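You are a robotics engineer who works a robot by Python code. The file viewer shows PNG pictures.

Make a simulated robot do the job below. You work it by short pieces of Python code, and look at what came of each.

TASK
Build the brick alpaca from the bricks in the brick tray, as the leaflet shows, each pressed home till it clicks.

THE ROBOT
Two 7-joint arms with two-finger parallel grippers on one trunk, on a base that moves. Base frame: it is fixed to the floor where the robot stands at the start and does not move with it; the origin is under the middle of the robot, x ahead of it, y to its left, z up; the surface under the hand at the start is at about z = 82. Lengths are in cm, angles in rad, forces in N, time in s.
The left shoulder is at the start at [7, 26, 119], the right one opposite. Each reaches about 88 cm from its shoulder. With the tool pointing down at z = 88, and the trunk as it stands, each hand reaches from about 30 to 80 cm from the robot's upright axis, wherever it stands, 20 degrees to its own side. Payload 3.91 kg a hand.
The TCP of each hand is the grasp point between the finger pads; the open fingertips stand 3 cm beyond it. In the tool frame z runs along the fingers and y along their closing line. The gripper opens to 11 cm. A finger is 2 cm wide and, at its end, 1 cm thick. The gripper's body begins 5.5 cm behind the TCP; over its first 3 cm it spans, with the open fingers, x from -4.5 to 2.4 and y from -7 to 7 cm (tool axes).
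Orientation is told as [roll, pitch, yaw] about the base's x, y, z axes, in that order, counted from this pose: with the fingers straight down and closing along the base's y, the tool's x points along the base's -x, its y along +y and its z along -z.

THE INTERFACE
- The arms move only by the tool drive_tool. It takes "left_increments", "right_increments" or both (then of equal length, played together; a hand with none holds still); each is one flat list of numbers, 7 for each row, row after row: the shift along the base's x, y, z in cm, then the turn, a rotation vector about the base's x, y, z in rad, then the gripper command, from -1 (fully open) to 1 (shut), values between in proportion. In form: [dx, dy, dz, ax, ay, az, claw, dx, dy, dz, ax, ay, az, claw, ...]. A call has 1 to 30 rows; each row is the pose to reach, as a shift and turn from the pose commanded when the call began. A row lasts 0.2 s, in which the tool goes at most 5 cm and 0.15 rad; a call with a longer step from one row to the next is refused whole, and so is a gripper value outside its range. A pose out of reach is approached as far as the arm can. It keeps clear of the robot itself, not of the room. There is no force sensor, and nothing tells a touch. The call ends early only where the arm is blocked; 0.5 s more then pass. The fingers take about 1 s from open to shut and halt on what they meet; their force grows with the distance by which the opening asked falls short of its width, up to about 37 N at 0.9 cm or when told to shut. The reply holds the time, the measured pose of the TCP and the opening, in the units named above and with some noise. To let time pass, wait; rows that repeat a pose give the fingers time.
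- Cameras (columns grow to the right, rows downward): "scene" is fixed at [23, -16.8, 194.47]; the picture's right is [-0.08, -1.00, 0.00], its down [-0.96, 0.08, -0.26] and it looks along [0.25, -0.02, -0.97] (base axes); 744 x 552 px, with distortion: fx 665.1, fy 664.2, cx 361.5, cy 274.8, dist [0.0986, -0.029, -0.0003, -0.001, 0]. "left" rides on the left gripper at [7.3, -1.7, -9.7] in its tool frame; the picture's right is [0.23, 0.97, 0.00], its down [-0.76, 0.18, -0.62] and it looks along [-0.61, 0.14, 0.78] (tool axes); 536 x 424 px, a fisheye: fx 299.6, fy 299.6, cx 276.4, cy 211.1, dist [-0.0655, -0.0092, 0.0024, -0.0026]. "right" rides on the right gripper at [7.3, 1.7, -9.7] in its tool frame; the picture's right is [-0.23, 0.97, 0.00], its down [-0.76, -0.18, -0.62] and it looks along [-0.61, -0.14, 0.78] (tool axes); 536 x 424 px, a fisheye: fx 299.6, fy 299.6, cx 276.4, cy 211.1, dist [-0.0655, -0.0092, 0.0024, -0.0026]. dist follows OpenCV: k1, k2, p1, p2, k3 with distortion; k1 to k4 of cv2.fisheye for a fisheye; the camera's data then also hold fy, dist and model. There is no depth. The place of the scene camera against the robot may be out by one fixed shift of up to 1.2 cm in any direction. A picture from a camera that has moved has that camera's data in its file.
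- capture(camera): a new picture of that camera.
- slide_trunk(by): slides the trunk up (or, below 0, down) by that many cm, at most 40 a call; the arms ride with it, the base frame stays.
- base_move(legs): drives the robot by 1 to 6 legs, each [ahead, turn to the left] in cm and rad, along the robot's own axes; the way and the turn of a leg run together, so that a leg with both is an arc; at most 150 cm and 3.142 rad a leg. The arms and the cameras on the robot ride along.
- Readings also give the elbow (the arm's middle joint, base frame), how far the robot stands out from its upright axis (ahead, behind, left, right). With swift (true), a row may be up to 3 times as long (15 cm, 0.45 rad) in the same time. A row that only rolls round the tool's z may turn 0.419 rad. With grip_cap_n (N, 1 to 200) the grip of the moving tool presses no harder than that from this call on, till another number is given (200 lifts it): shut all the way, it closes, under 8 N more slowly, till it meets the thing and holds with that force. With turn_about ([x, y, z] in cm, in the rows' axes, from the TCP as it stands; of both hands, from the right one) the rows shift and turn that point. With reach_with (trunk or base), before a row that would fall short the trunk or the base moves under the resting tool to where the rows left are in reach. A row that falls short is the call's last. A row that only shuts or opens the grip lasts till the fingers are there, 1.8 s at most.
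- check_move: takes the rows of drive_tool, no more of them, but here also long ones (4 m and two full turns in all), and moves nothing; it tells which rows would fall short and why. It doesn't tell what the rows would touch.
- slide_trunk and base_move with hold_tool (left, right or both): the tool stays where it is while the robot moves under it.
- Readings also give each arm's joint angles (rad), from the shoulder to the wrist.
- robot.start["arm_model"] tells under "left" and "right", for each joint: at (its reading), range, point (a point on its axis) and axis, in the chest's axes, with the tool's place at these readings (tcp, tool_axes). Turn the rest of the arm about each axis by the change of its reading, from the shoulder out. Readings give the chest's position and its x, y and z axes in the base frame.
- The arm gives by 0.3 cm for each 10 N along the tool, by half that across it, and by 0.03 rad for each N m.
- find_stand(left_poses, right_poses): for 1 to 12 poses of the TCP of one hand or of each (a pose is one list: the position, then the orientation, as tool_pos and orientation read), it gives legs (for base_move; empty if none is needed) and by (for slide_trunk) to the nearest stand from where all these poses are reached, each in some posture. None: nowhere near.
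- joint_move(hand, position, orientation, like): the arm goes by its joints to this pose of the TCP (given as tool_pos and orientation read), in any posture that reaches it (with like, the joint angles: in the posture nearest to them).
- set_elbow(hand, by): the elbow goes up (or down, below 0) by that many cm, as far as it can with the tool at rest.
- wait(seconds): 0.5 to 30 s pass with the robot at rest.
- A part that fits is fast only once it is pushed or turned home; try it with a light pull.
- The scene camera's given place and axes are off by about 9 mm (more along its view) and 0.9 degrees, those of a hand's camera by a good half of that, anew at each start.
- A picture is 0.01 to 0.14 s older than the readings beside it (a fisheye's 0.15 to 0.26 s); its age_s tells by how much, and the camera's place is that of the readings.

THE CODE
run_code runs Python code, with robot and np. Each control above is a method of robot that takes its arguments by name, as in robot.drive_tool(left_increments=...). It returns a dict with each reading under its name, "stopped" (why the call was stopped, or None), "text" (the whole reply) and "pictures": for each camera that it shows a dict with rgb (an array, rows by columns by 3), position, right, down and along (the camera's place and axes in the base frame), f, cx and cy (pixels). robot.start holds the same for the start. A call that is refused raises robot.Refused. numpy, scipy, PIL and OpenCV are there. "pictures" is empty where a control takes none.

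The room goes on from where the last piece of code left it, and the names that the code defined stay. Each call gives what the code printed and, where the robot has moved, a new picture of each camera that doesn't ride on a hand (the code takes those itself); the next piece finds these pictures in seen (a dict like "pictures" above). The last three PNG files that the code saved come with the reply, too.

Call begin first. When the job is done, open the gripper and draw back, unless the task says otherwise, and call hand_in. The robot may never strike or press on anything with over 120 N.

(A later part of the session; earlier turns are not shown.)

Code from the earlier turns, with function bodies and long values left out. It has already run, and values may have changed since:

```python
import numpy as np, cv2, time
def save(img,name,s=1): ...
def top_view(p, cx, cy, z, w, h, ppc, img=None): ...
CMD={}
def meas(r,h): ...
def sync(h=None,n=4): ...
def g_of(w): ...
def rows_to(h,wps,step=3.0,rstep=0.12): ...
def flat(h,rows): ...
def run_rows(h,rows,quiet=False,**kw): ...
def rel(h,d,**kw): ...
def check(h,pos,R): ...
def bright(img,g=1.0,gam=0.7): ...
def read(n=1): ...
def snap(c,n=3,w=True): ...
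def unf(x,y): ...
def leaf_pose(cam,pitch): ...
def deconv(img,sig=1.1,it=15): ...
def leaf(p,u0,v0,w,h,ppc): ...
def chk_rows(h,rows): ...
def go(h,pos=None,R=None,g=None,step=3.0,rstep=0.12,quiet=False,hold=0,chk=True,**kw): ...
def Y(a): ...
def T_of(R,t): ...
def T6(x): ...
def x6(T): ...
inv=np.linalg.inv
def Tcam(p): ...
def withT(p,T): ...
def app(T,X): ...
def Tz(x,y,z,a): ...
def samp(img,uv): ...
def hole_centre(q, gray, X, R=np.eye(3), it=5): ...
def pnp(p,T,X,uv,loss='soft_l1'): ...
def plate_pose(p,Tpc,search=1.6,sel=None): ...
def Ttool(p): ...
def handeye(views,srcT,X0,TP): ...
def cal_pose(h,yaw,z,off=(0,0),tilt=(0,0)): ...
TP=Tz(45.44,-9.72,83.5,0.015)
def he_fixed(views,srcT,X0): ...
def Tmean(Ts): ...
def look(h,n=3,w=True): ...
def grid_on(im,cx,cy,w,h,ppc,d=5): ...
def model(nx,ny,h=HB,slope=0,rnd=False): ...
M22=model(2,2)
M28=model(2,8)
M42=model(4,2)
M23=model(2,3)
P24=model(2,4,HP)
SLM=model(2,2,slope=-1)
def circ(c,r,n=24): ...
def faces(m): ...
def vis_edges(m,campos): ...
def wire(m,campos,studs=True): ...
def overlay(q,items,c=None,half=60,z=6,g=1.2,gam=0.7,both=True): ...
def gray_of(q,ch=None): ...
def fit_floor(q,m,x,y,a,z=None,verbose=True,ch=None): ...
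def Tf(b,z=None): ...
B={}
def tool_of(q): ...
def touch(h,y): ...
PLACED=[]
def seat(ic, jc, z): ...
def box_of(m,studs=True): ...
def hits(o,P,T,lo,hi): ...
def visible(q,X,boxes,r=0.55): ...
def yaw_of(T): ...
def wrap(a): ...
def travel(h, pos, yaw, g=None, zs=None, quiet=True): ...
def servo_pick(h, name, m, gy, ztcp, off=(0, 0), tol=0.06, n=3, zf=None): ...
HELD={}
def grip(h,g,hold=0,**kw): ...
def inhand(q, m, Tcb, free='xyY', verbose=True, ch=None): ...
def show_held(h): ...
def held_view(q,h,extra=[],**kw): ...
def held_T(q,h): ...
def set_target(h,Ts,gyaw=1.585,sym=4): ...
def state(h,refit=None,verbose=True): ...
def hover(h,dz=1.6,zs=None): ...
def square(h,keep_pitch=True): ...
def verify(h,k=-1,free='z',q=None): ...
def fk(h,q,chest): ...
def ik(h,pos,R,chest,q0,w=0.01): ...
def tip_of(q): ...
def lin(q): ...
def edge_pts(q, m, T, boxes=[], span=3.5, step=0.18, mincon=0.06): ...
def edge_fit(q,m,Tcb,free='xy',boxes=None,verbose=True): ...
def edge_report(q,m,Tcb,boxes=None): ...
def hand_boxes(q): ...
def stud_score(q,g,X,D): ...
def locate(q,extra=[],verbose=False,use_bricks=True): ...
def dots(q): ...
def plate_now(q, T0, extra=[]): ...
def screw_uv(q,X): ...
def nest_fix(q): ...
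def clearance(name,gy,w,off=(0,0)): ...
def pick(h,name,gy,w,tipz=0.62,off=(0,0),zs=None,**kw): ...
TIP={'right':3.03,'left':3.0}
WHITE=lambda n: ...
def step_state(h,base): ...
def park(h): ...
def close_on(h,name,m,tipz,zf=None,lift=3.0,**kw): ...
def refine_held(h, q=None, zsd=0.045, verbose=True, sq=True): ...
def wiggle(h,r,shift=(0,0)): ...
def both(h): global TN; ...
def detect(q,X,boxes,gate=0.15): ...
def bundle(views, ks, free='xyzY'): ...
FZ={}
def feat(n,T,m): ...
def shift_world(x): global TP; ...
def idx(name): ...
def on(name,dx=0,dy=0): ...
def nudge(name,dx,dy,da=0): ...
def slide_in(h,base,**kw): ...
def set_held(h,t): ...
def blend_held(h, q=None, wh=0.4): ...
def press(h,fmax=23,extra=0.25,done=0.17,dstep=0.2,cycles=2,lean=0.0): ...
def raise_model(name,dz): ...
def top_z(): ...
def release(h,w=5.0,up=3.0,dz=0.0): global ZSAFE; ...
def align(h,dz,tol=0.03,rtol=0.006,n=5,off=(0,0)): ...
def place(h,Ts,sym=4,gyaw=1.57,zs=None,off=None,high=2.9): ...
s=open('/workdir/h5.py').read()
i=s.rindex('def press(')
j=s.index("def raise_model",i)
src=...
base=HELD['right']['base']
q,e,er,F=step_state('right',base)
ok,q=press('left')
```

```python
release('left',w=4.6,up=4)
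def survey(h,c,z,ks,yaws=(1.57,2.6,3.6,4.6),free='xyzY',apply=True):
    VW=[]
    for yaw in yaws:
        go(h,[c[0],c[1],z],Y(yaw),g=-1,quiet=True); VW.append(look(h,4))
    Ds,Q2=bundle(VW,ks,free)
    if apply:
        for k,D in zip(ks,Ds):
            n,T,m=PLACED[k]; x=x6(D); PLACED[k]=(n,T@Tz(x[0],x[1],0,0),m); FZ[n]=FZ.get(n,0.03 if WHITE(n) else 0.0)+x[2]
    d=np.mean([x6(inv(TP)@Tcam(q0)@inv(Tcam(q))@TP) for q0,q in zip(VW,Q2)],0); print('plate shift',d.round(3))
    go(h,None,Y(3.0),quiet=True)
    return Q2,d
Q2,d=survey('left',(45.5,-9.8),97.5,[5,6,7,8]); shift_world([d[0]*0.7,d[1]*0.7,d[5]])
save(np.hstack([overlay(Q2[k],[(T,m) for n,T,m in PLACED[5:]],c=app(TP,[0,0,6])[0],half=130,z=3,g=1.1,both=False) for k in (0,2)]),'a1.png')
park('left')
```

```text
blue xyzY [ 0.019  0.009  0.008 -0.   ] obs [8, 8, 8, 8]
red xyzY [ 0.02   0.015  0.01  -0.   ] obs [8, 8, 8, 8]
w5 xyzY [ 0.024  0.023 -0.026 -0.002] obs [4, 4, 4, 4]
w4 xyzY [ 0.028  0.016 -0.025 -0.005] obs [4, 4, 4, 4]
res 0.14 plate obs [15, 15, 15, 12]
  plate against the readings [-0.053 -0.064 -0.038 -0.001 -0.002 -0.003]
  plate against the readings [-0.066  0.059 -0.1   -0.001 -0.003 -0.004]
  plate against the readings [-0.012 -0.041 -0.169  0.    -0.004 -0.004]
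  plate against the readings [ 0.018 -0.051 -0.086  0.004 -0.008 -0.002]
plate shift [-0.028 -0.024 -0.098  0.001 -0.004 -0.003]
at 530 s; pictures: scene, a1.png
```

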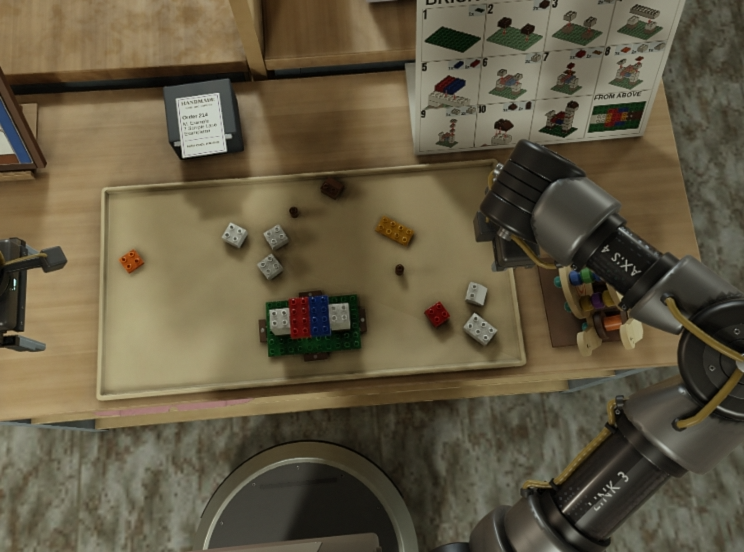

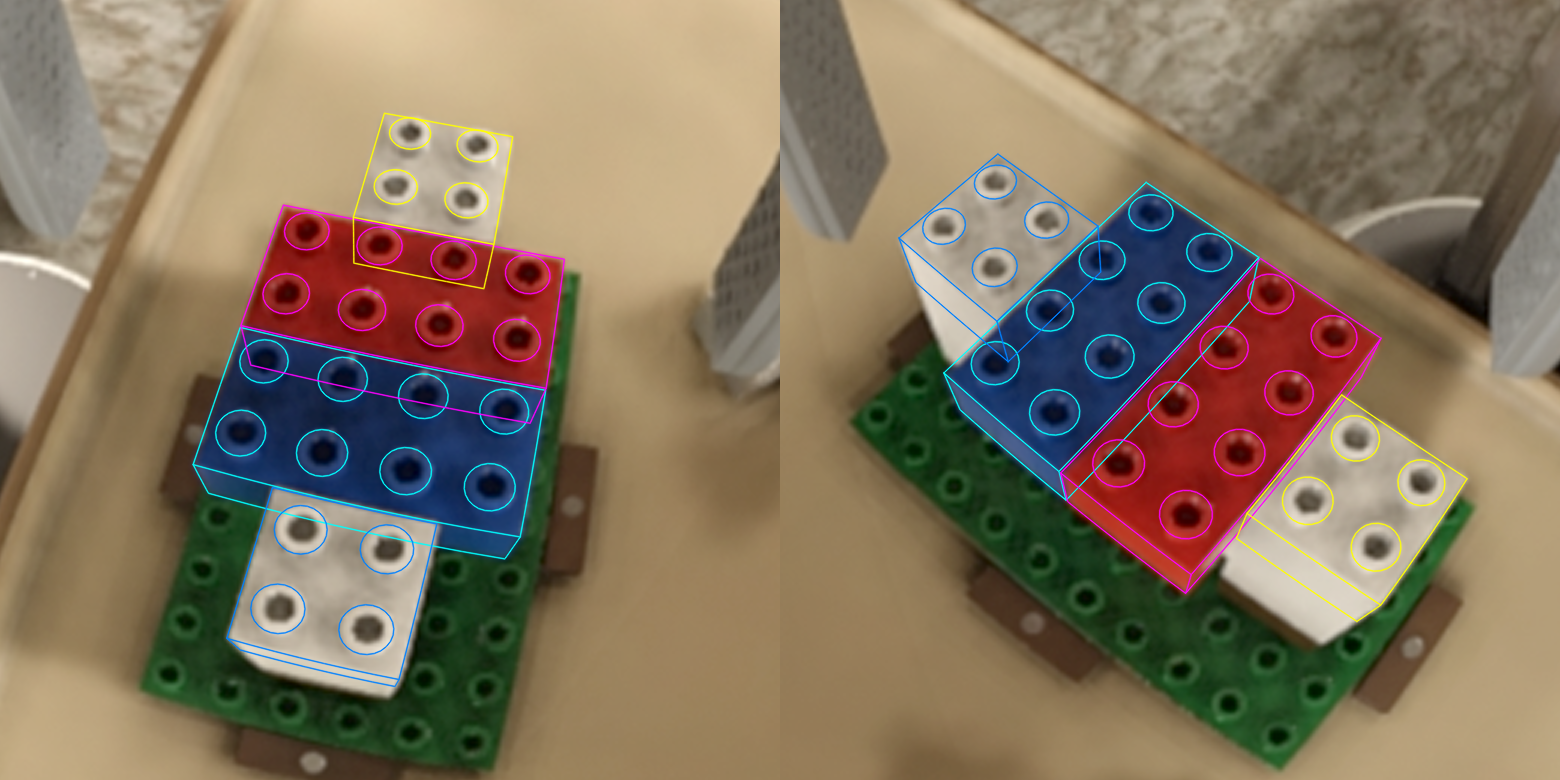

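```python
q=pick('right','yel',np.pi/2,4.6,tipz=0.27); blend_held('right',q,wh=0.6)
edge_report(q,P24,HELD['right']['Tcb'])
save(held_view(q,'right',half=90,z=4,g=1.2),'a0.png')
```

```text
clearance [(3.34, 'e2'), (7.65, 'rim')]
fit x 61.29 y -25.45 yaw -0.591 score 0.71 n 8/8 res 0.015 scale 1.006
  err [ 0.2   0.17 -1.62] [-0.002 -0.003 -0.011]
fit x 61.25 y -25.51 yaw -0.589 score 0.71 n 8/8 res 0.013 scale 1.004
  err [-0.03 -0.13  0.13] [-0.001  0.004  0.007]
fit x 61.36 y -25.44 yaw -0.589 score 0.72 n 8/8 res 0.017 scale 1.009
  err [-0.06  0.06 -0.07] [-0.002 -0.003 -0.003]
TCP z 86.02 (aim 85.84)
fit x 61.42 y -25.48 yaw -0.588 score 0.72 n 8/8 res 0.017 scale 1.008
width 3.06 TCP z 85.95
fit x 61.30 y -25.57 yaw -0.593 score 0.68 n 8/8 res 0.009 scale 1.000
held yel in tool axes [0.072 0.004 3.415] angles [ 0.0003 -0.0042 -1.5757]
edges [0.024 0.004 3.493] holes z 3.412 pick z 3.415 | at z: edges [0.052 0.013 3.443] holes [0.061 0.002 3.443]
held yel in tool axes [0.058 0.004 3.443] angles [ 0.0003  0.     -1.5708]
  edge at [-1.6 -1.9  0. ] n 11 outward px -0.25 sd 0.61 first/last -0.68 0.02
  edge at [-1.6 -1.8  0.6] n 8 outward px 0.48 sd 0.37 first/last 0.51 0.47
  edge at [-1.6 -3.2  0.3] n 2 outward px 0.77 sd 0.00 first/last 0.77 0.77
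  edge at [0.1 3.2 0.6] n 1 outward px -0.52 sd 0.00 first/last -0.52 -0.52
  edge at [ 1.6 -0.8  0.6] n 7 outward px -0.52 sd 0.39 first/last -0.49 -1.03
  edge at [-0.1 -3.2  0.6] n 14 outward px 0.44 sd 0.47 first/last 0.15 1.01
  edge at [ 1.6 -3.2  0.3] n 2 outward px -0.15 sd 0.00 first/last -0.15 -0.15
  edge at [ 0.  -3.2  0. ] n 16 outward px -0.17 sd 0.17 first/last -0.20 0.11
at 543 s; pictures: scene, a0.png
```

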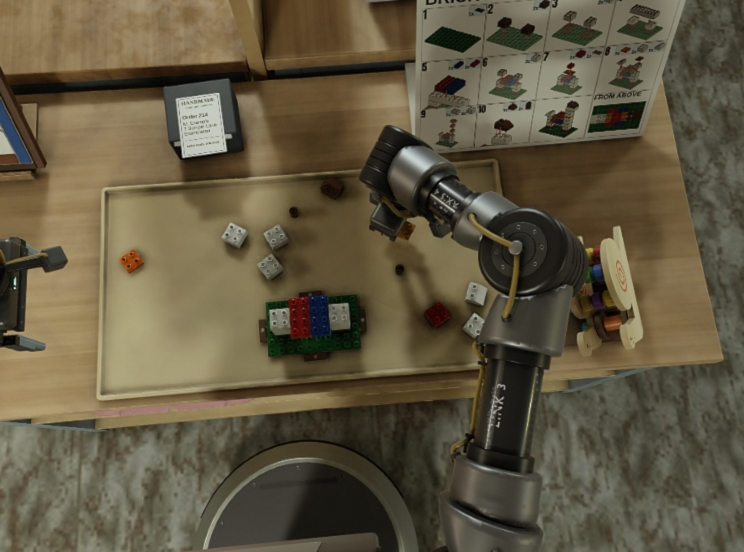

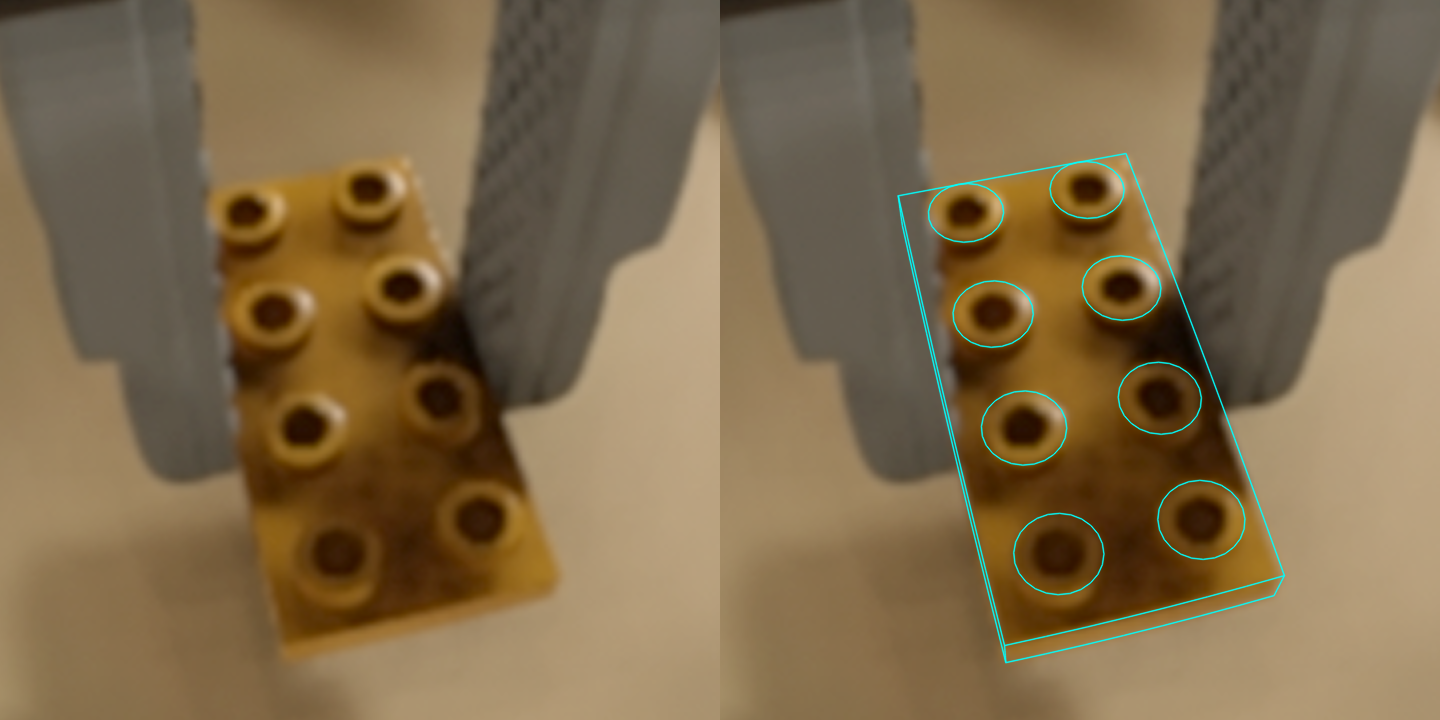

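```python
H=HELD['right']; set_held('right',[0.066,0.003,3.425])
Ts=Tmean([on('red',0,-1),on('blue',0,1)])
q=place('right',Ts,sym=2); inhand(q,P24,H['Tcb'],'xyzYr')
ok,q=press('right',fmax=38,dstep=0.24,cycles=1); print(ok); inhand(q,P24,H['Tcb'],'xyzYr')
save(held_view(q,'right',[(PLACED[5][1],M42),(PLACED[6][1],M42)],half=90,z=4,g=1.2),'a0.png')
```

```text
held yel in tool axes [0.066 0.003 3.425] angles [ 0.0003  0.     -1.5708]
tool at seat [45.53 -9.76 94.3 ] yaw 1.566
  brick-seat [-0.051 -0.129  1.557] [0.0012 0.0061 0.0053] studs 17 res 0.21 z over cmd 0.16 read z 95.71 w 3.06
  brick-seat [-0.002 -0.02   0.978] [-0.0002 -0.0015  0.0044] studs 16 res 0.18 z over cmd 0.14 read z 95.26 w 3.06
  brick-seat [ 0.003 -0.014  0.996] [-0.0004 -0.0012  0.0039] studs 17 res 0.26 z over cmd 0.15 read z 95.27 w 3.06
  brick-seat [0.033 0.002 0.729] [ 0.0006 -0.0005  0.0051] studs 16 res 0.18 z over cmd 0.15 read z 94.87 w 3.06
in hand: n 7 res 0.24 change [ 0.002 -0.024 -0.    -0.007 -0.    -0.003]
  z 0.603 xy [0.051 0.008] [0.001 0.    0.006] F~-1 n 17 res 0.22
  z 0.600 xy [0.048 0.009] [0.001 0.    0.006] F~3 n 17 res 0.30
  z 0.368 xy [-0.002 -0.001] [0.003 0.002 0.004] F~3 n 17 res 0.19
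  z 0.360 xy [-0.001 -0.003] [0.004 0.003 0.004] F~11 n 17 res 0.18
  z 0.341 xy [ 0.004 -0.   ] [0.004 0.002 0.003] F~18 n 17 res 0.22
  z 0.309 xy [0.002 0.002] [0.004 0.001 0.004] F~25 n 17 res 0.18
  z 0.086 xy [-0.006  0.   ] [0.004 0.002 0.004] F~26 n 17 res 0.20
  z 0.080 xy [-0.005  0.001] [0.005 0.003 0.004] F~34 n 17 res 0.22
  seated pose in tool axes [ 0.068 -0.002  3.505]
True
in hand: n 7 res 0.23 change [ 0.001 -0.03   0.004 -0.008 -0.    -0.003]
at 558 s; pictures: scene, a0.png
```

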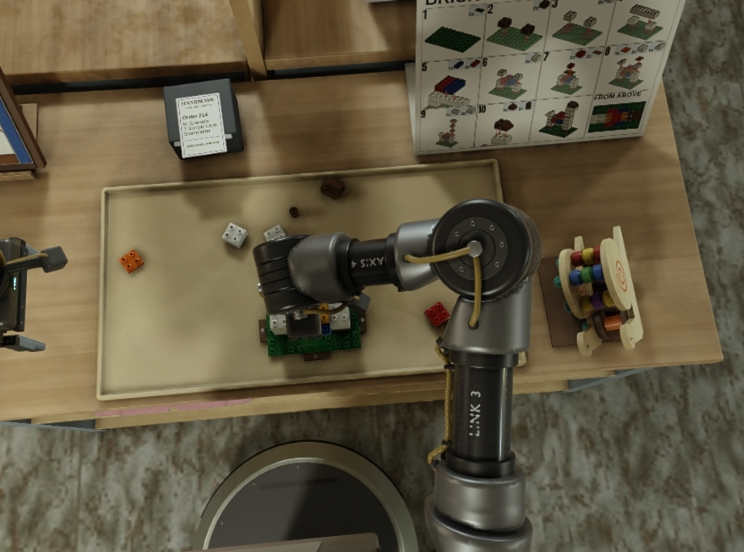

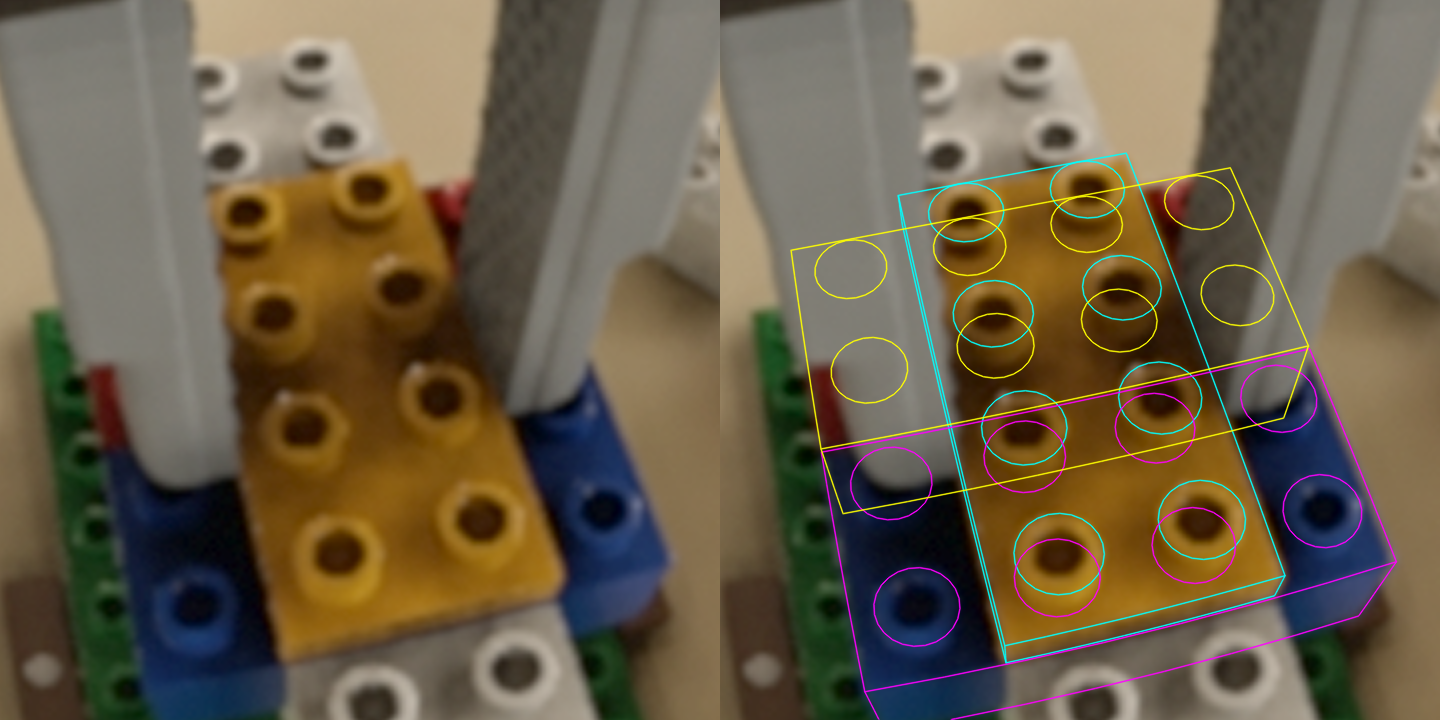

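```python
src = r'''
def top_press(h,name,off=(0,0),fmax=40,gyaw=1.57,dstep=0.27):
    n,T,m=PLACED[idx(name)]; c=app(T,[off[0],off[1],m['h']+0.45])[0]; z0=c[2]+TIP[h]+0.01
    go(h,[c[0],c[1],max(CMD[h][0][2],z0+1.5)],Y(gyaw),quiet=True); grip(h,1.0); go(h,[c[0],c[1],z0+0.5],step=0.8,quiet=True)
    for k in range(2):
        q=locate(look(h)); t=tool_of(q); tip=app(t,[0,0,TIP[h]])[0]; e=tip-c
        if np.abs(e[:2]).max()>0.12: rel(h,[-e[0]*0.8,-e[1]*0.8,0],quiet=True)
    base=t[2,3]-CMD[h][0][2]; rel(h,[0,0,-(t[2,3]-z0)-0.1],quiet=True,step=0.3)
    for k in range(12):
        q=locate(look(h)); t=tool_of(q); F=(t[2,3]-CMD[h][0][2]-base)/0.03; print('  tip over the seated studs %.3f'%(t[2,3]-z0),(app(t,[0,0,TIP[h]])[0]-c)[:2].round(2),'F~%.0f'%F,'n',q['n'])
        if F>fmax-4: break
        rel(h,[0,0,-dstep],quiet=True)
    rel(h,[0,0,F*0.03],quiet=True,step=0.5); rel(h,[0,0,2.5],quiet=True,step=1)
'''
open('/workdir/h5.py','a').write(src); exec(src)
rel('right',[0,0,0.1],quiet=True); release('right',w=4.6,up=2.5); verify('right',-1,'xyzYr')
top_press('right','yel',fmax=42)
grip('right',g_of(8)); q=verify('right',-1,'xyzYr')
save(overlay(q,[(PLACED[-1][1],P24)],half=90,z=4,g=1.2),'a0.png')
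```

```text
check yel studs 22 in hand: n 8 res 0.10 change [-0.009 -0.036  0.138 -0.005 -0.     0.   ]
  tip over the seated studs 0.116 [0.04 0.07] F~7 n 22
  tip over the seated studs 0.124 [0.03 0.07] F~16 n 23
  tip over the seated studs 0.065 [0.05 0.08] F~23 n 21
  tip over the seated studs 0.070 [0.03 0.08] F~33 n 23
  tip over the seated studs 0.061 [0.04 0.08] F~41 n 23
check yel studs 25 in hand: n 8 res 0.10 change [-0.004  0.    -0.046  0.003  0.    -0.001]
at 574 s; pictures: scene, a0.png
```

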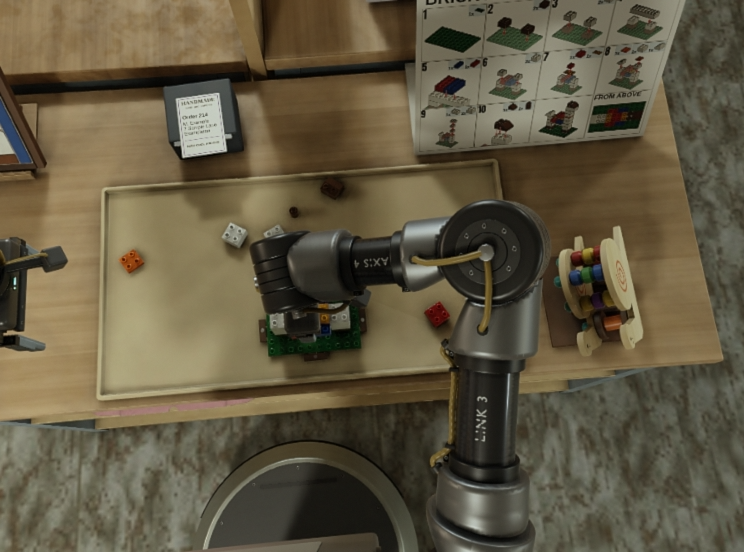

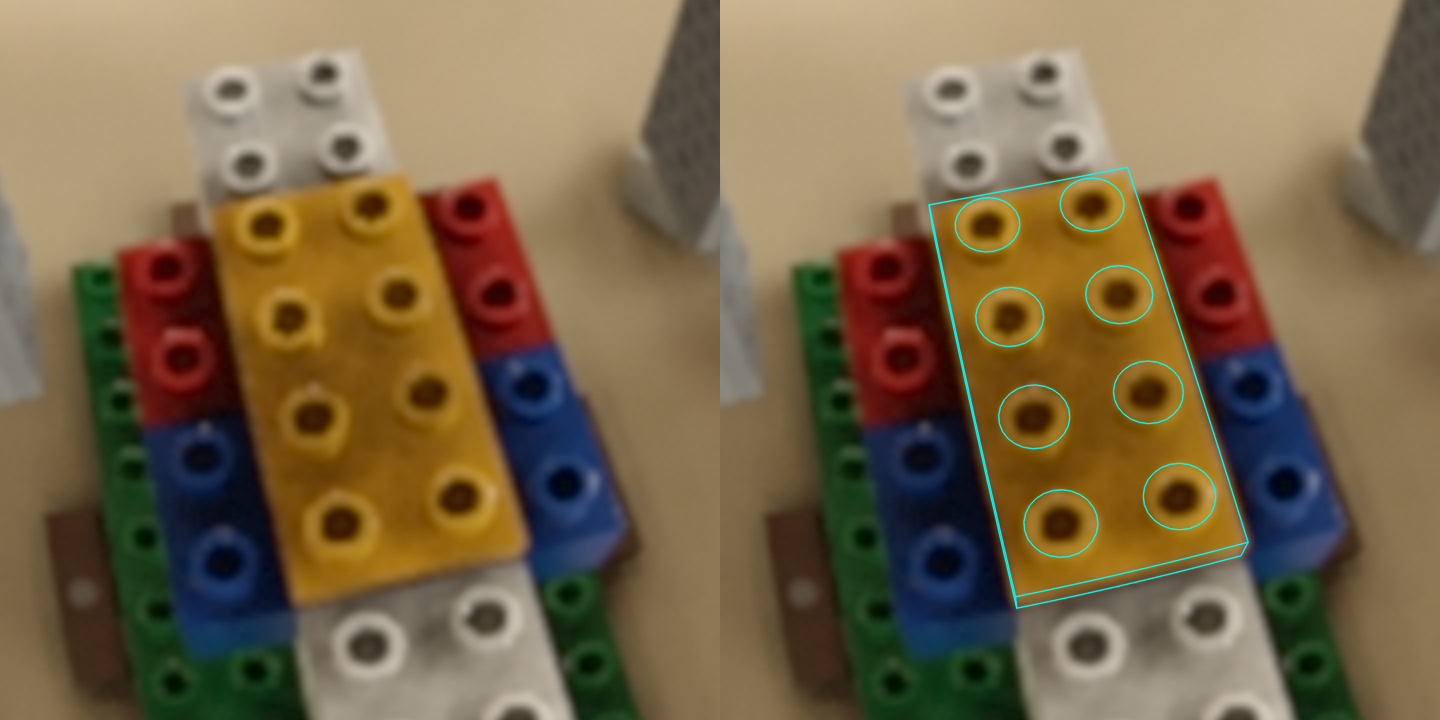

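```python
print([clearance('r22',gy,4.8) for gy in (np.pi/2,np.pi)])
q=pick('right','r22',np.pi/2,4.8); blend_held('right',q)
q=place('right',on('yel',0,0))
ok,q=press('right'); print(ok)
save(held_view(q,'right',[(PLACED[-1][1],P24)],half=90,z=4,g=1.2),'a0.png')
```

```text
[[(1.36, 'w23'), (4.5, 'rim')], [(1.95, 'wsl'), (2.74, 'w23')]]
clearance [(1.36, 'w23'), (4.5, 'rim')]
fit x 45.25 y -31.17 yaw 0.521 score 0.65 n 4/4 res 0.011 scale 1.001
  err [-0.1   0.25 -0.43] [-0.003 -0.005  0.011]
fit x 45.37 y -31.25 yaw 0.510 score 0.64 n 4/4 res 0.008 scale 0.999
  err [ 0.05 -0.12  0.1 ] [-0.004  0.001 -0.014]
fit x 45.31 y -31.23 yaw 0.501 score 0.62 n 4/4 res 0.006 scale 0.998
  err [ 0.06  0.01 -0.05] [ 0.005 -0.002 -0.015]
TCP z 86.28 (aim 86.19)
fit x 45.36 y -31.24 yaw 0.509 score 0.65 n 4/4 res 0.015 scale 1.010
width 3.01 TCP z 86.26
fit x 45.27 y -31.33 yaw 0.543 score 0.66 n 4/4 res 0.051 scale 0.996
held r22 in tool axes [ 0.052 -0.044  3.703] angles [ 0.003  -0.0041 -1.5431]
edges [0.081 0.004 3.715] holes z 3.726 pick z 3.703 | at z: edges [0.082 0.005 3.714] holes [ 0.083 -0.004  3.714]
held r22 in tool axes [0.082 0.002 3.714] angles [ 0.003   0.     -1.5708]
tool at seat [45.53 -9.74 95.23] yaw 1.566
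  brick-seat [0.14  0.003 1.407] [0.0084 0.0009 0.0114] studs 22 res 0.22 z over cmd 0.01 read z 96.61 w 3.01
  brick-seat [ 0.021 -0.04   1.015] [0.0001 0.0018 0.0015] studs 22 res 0.24 z over cmd 0.02 read z 96.21 w 3.01
  brick-seat [ 0.022 -0.028  1.02 ] [0.0001 0.0019 0.0029] studs 22 res 0.28 z over cmd 0.03 read z 96.22 w 3.01
  brick-seat [-0.057 -0.027  0.776] [0.0008 0.0016 0.0033] studs 22 res 0.25 z over cmd 0.07 read z 96.05 w 3.01
  brick-seat [-0.022 -0.092  0.725] [-0.0012  0.0021  0.0013] studs 21 res 0.20 z over cmd 0.07 read z 96.02 w 3.01
  brick-seat [-0.002  0.022  0.724] [0.0002 0.0014 0.002 ] studs 20 res 0.24 z over cmd 0.10 read z 95.84 w 3.01
  z 0.606 xy [0.017 0.024] [-0.001  0.002  0.001] F~-0 n 20 res 0.31
  z 0.471 xy [-0.073  0.043] [0.001 0.002 0.003] F~-1 n 20 res 0.24
  z 0.349 xy [-0.002  0.008] [-0.     0.002  0.002] F~-1 n 20 res 0.22
  z 0.371 xy [-0.006  0.001] [0.001 0.002 0.   ] F~3 n 19 res 0.22
  z 0.352 xy [-0.012 -0.   ] [-0.001  0.001 -0.   ] F~9 n 21 res 0.34
  z 0.296 xy [-0.01   0.003] [-0.001 -0.     0.   ] F~14 n 21 res 0.34
  z 0.060 xy [-0.003  0.003] [0.    0.001 0.   ] F~13 n 20 res 0.27
  z -0.006 xy [ 0.002 -0.002] [-0.001 -0.001  0.004] F~19 n 19 res 0.33
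  z 0.001 xy [-0.003  0.006] [0.    0.001 0.   ] F~27 n 19 res 0.15
  seated pose in tool axes [ 0.088 -0.001  3.715]
True
at 603 s; pictures: scene, a0.png
```

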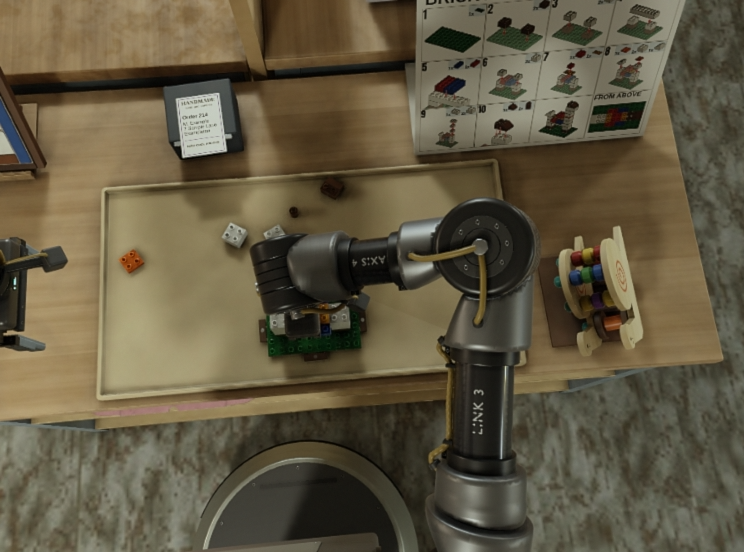

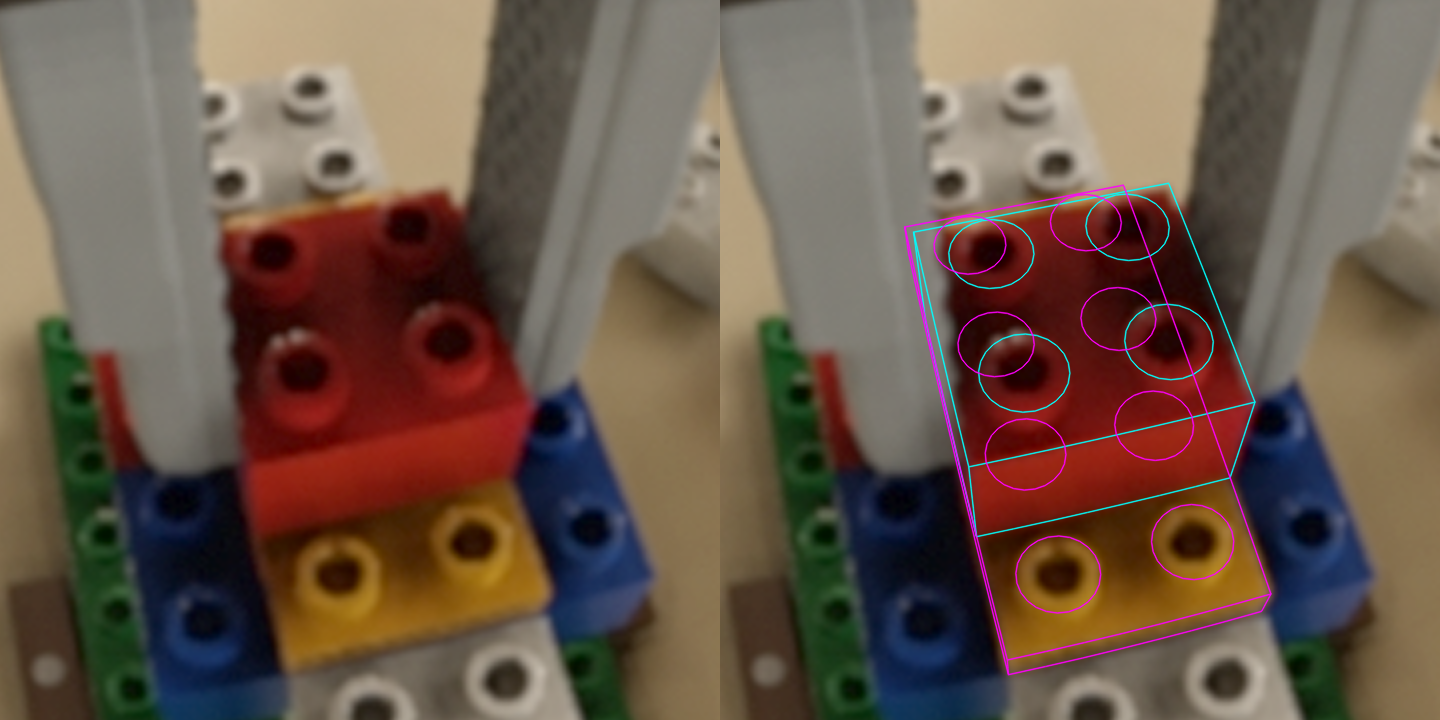

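```python
release('right',w=4.8); verify('right',-1,'xyzY')
for w in (4.0,4.2,4.4):
    print(w,[clearance('wsl',3*np.pi/2,w,(ox,oy)) for ox,oy in ((0,0.6),(0.15,0.6),(0.15,0.7))])
b=B['wsl']; travel('right',[b[0],b[1]+0.6,92],b[2]+3*np.pi/2,g=g_of(4.2)); q=look('right')
B['wsl']=fit_floor(q,SLM,*B['wsl']); 
save(overlay(q,[(Tf(B['wsl']),SLM),(Tf(B['w23']),M23)],half=90,z=4,g=1.1),'a0.png')
```

```text
check r22 studs 23 in hand: n 4 res 0.14 change [-0.011  0.046 -0.043 -0.     0.    -0.   ]
4.0 [[(0.47, 'w23'), (4.61, 'rim')], [(0.62, 'w23'), (4.55, 'rim')], [(0.62, 'w23'), (4.64, 'rim')]]
4.2 [[(0.37, 'w23'), (4.57, 'rim')], [(0.52, 'w23'), (4.51, 'rim')], [(0.52, 'w23'), (4.61, 'rim')]]
4.4 [[(0.27, 'w23'), (4.53, 'rim')], [(0.42, 'w23'), (4.48, 'rim')], [(0.43, 'w23'), (4.57, 'rim')]]
fit x 48.43 y -38.41 yaw -0.359 score 0.58 n 2/2 res 0.005 scale 1.010
at 612 s; pictures: scene, a0.png
```

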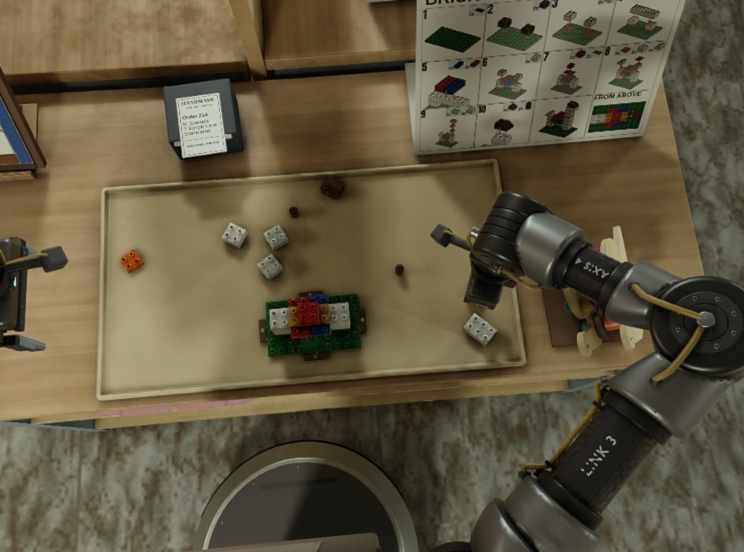

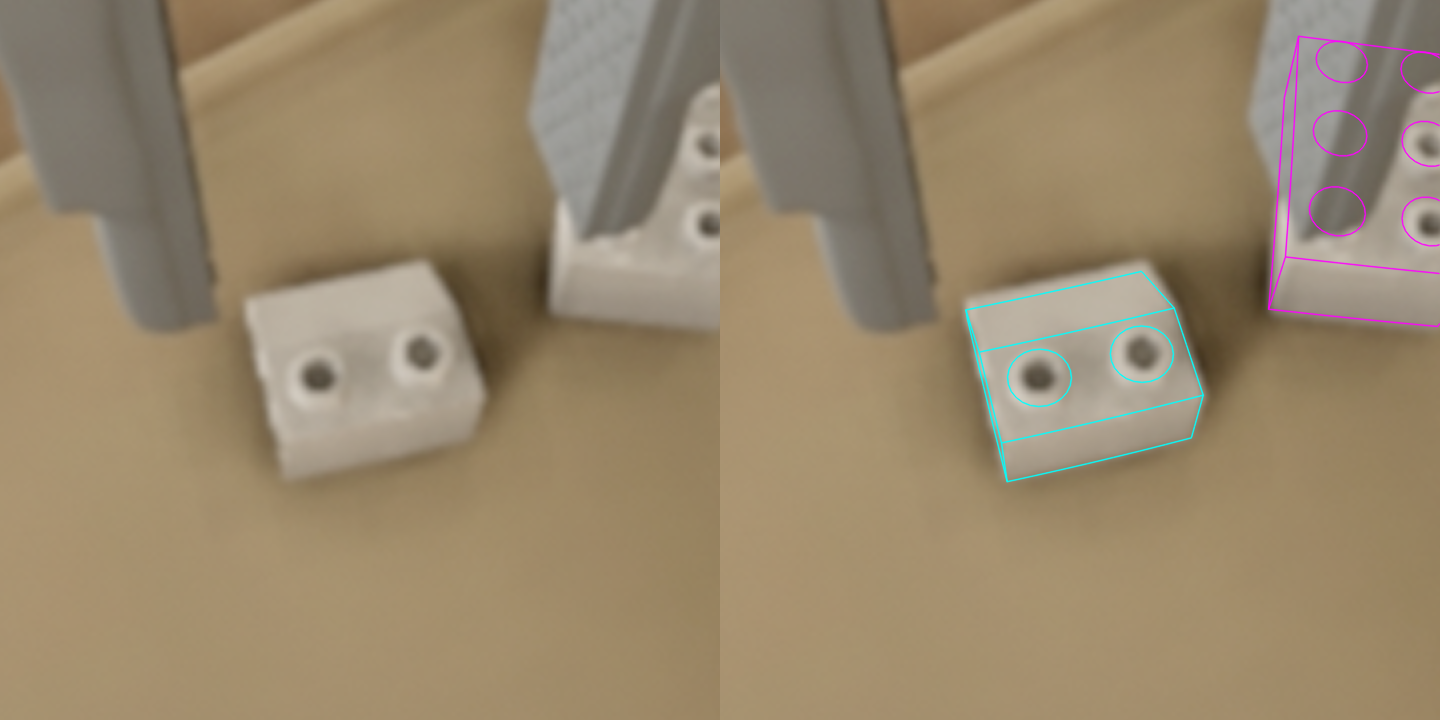

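```python
s=open('/workdir/h4.py').read(); i=s.index('def faces'); j=s.index('def vis_edges'); src=s[i:j].replace('0.34','0.62'); open('/workdir/h5.py','a').write('\n'+src); exec(src)
go('right',CMD['right'][0]+[0,0,-3],quiet=True)
servo_pick('right','wsl',SLM,3*np.pi/2,88.6,off=(0.1,0.62),tol=0.08)
q=close_on('right','wsl',SLM,0.6); blend_held('right',q); edge_report(q,SLM,HELD['right']['Tcb'])
save(held_view(q,'right',half=64,z=5,g=1.1),'a0.png')
```

```text
fit x 48.38 y -38.50 yaw -0.401 score 0.55 n 2/2 res 0.011 scale 1.019
  err [ 0.2  -0.28 -0.41] [-0.001 -0.    -0.034]
fit x 48.41 y -38.50 yaw -0.369 score 0.57 n 2/2 res 0.006 scale 1.010
  err [ 0.02  0.1  -0.03] [0.    0.    0.033]
fit x 48.41 y -38.48 yaw -0.377 score 0.55 n 2/2 res 0.005 scale 1.009
  err [-0.    0.    0.05] [ 0.001 -0.001 -0.007]
TCP z 86.16 (aim 86.17)
fit x 48.37 y -38.58 yaw -0.367 score 0.51 n 2/2 res 0.009 scale 1.017
width 3.04 TCP z 86.15
fit x 48.51 y -38.58 yaw -0.367 score 0.52 n 1/2 res 0.000 scale 1.000
held wsl in tool axes [-0.441  0.061  3.589] angles [ 0.0008 -0.0012  1.5753]
edges [-0.433  0.014  3.511] holes z 3.511 pick z 3.589 | at z: edges [-0.445  0.01   3.53 ] holes [-0.422  0.069  3.53 ]
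held wsl in tool axes [-0.441  0.009  3.53 ] angles [0.0008 0.     1.5708]
  edge at [1.6 1.6 0.2] n 1 outward px 1.16 sd 0.00 first/last 1.16 1.16
  edge at [-0.3 -1.6  0.6] n 13 outward px 0.28 sd 0.18 first/last 0.12 0.55
  edge at [-0.1  0.   1.9] n 1 outward px -0.17 sd 0.00 first/last -0.17 -0.17
  edge at [-1.6 -1.2  0.9] n 3 outward px -0.33 sd 0.01 first/last -0.33 -0.33
  edge at [0.  1.6 1.9] n 16 outward px 0.07 sd 0.13 first/last 0.06 0.06
  edge at [0.  1.6 0. ] n 16 outward px 0.09 sd 0.07 first/last 0.16 0.10
  edge at [-1.6  1.6  0.2] n 1 outward px -0.37 sd 0.00 first/last -0.37 -0.37
at 621 s; pictures: scene, a0.png
```

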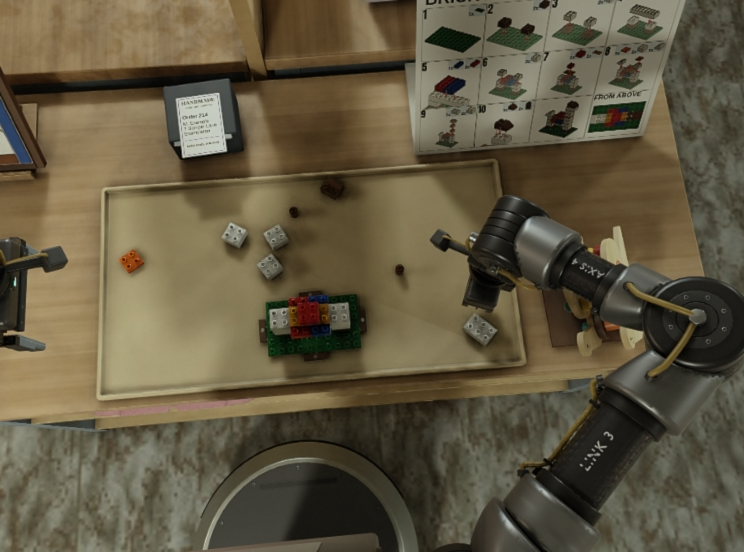

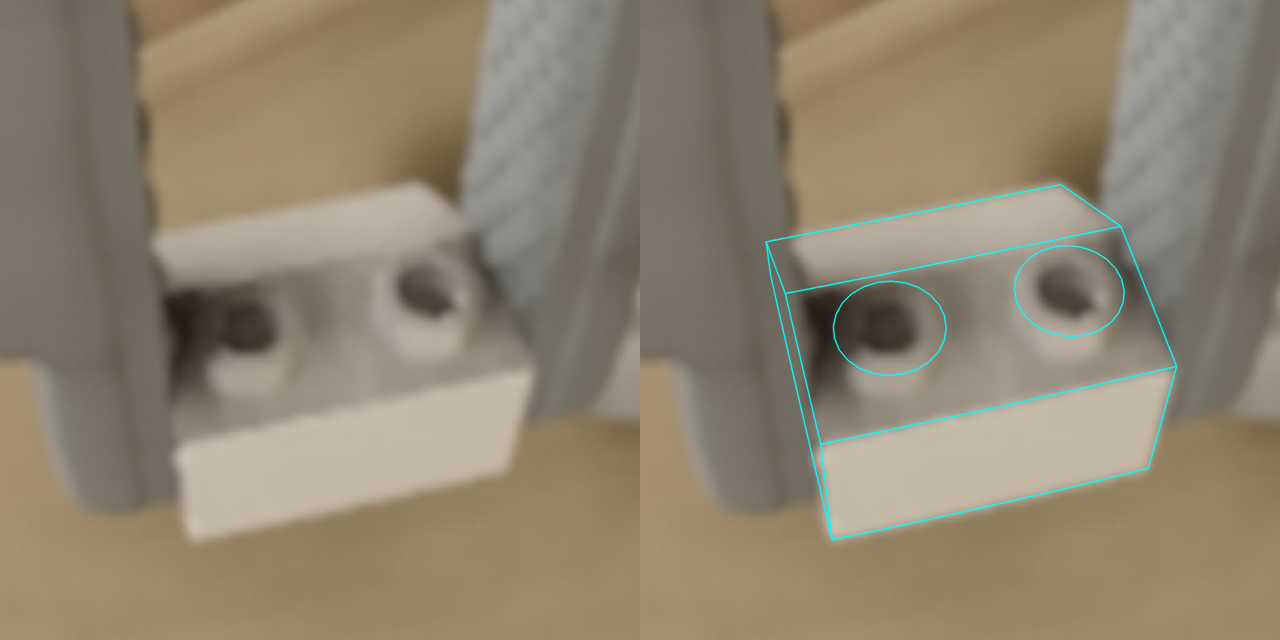

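```python
set_held('right',[-0.468,0.003,3.57])
Ts=on('w5',0,1)@Tz(0,0,0,np.pi); print(app(inv(TP)@Ts,SLM['st']).round(2))
q=place('right',Ts,sym=1)
save(held_view(q,'right',[(PLACED[idx('w5')][1],M22)],half=90,z=4,g=1.1),'a1.png')
ok,q=press('right',fmax=16,extra=0.2,dstep=0.15); print(ok)
save(held_view(q,'right',[(PLACED[idx('w5')][1],M22)],half=90,z=4,g=1.1),'a0.png')
```

```text
held wsl in tool axes [-0.468  0.003  3.57 ] angles [0.0008 0.     1.5708]
[[ 0.87  5.62  9.66]
 [-0.73  5.62  9.66]]
tool at seat [45.56 -3.89 94.44] yaw 1.566
  brick-seat [0.012 0.014 1.429] [0.0016 0.0009 0.0028] studs 11 res 0.22 z over cmd 0.03 read z 95.90 w 3.04
  brick-seat [0.044 0.036 0.97 ] [0.0026 0.0013 0.0065] studs 10 res 0.33 z over cmd -0.00 read z 95.41 w 3.04
  brick-seat [0.047 0.036 0.98 ] [0.0026 0.0007 0.0064] studs 10 res 0.42 z over cmd 0.01 read z 95.42 w 3.04
  brick-seat [ 0.061 -0.07   0.865] [0.0022 0.0012 0.0041] studs 10 res 0.18 z over cmd 0.14 read z 95.37 w 3.04
  brick-seat [-0.005 -0.037  0.644] [0.0013 0.001  0.0039] studs 10 res 0.19 z over cmd 0.06 read z 95.10 w 3.04
  brick-seat [ 0.003 -0.04   0.641] [0.0015 0.0007 0.0038] studs 10 res 0.21 z over cmd 0.03 read z 95.10 w 3.04
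  brick-seat [ 0.021 -0.027  0.72 ] [0.0023 0.0009 0.0047] studs 10 res 0.21 z over cmd 0.09 read z 95.21 w 3.04
  z 0.611 xy [-0.071 -0.007] [0.002 0.001 0.004] F~-0 n 10 res 0.23
  z 0.485 xy [-0.019  0.013] [0.003 0.    0.003] F~-1 n 10 res 0.23
  z 0.439 xy [0.002 0.032] [0.002 0.001 0.005] F~1 n 10 res 0.20
  z 0.369 xy [-0.024  0.003] [0.001 0.002 0.005] F~3 n 11 res 0.38
  z 0.334 xy [-0.027  0.006] [0.002 0.001 0.005] F~7 n 11 res 0.33
  z 0.180 xy [-0.022  0.011] [0.002 0.001 0.005] F~6 n 11 res 0.44
  z 0.032 xy [-0.023  0.004] [0.003 0.002 0.005] F~6 n 11 res 0.34
  z 0.031 xy [-0.021  0.004] [0.002 0.001 0.005] F~13 n 11 res 0.41
  seated pose in tool axes [-0.464 -0.018  3.601]
True
at 642 s; pictures: scene, a1.png, a0.png
```

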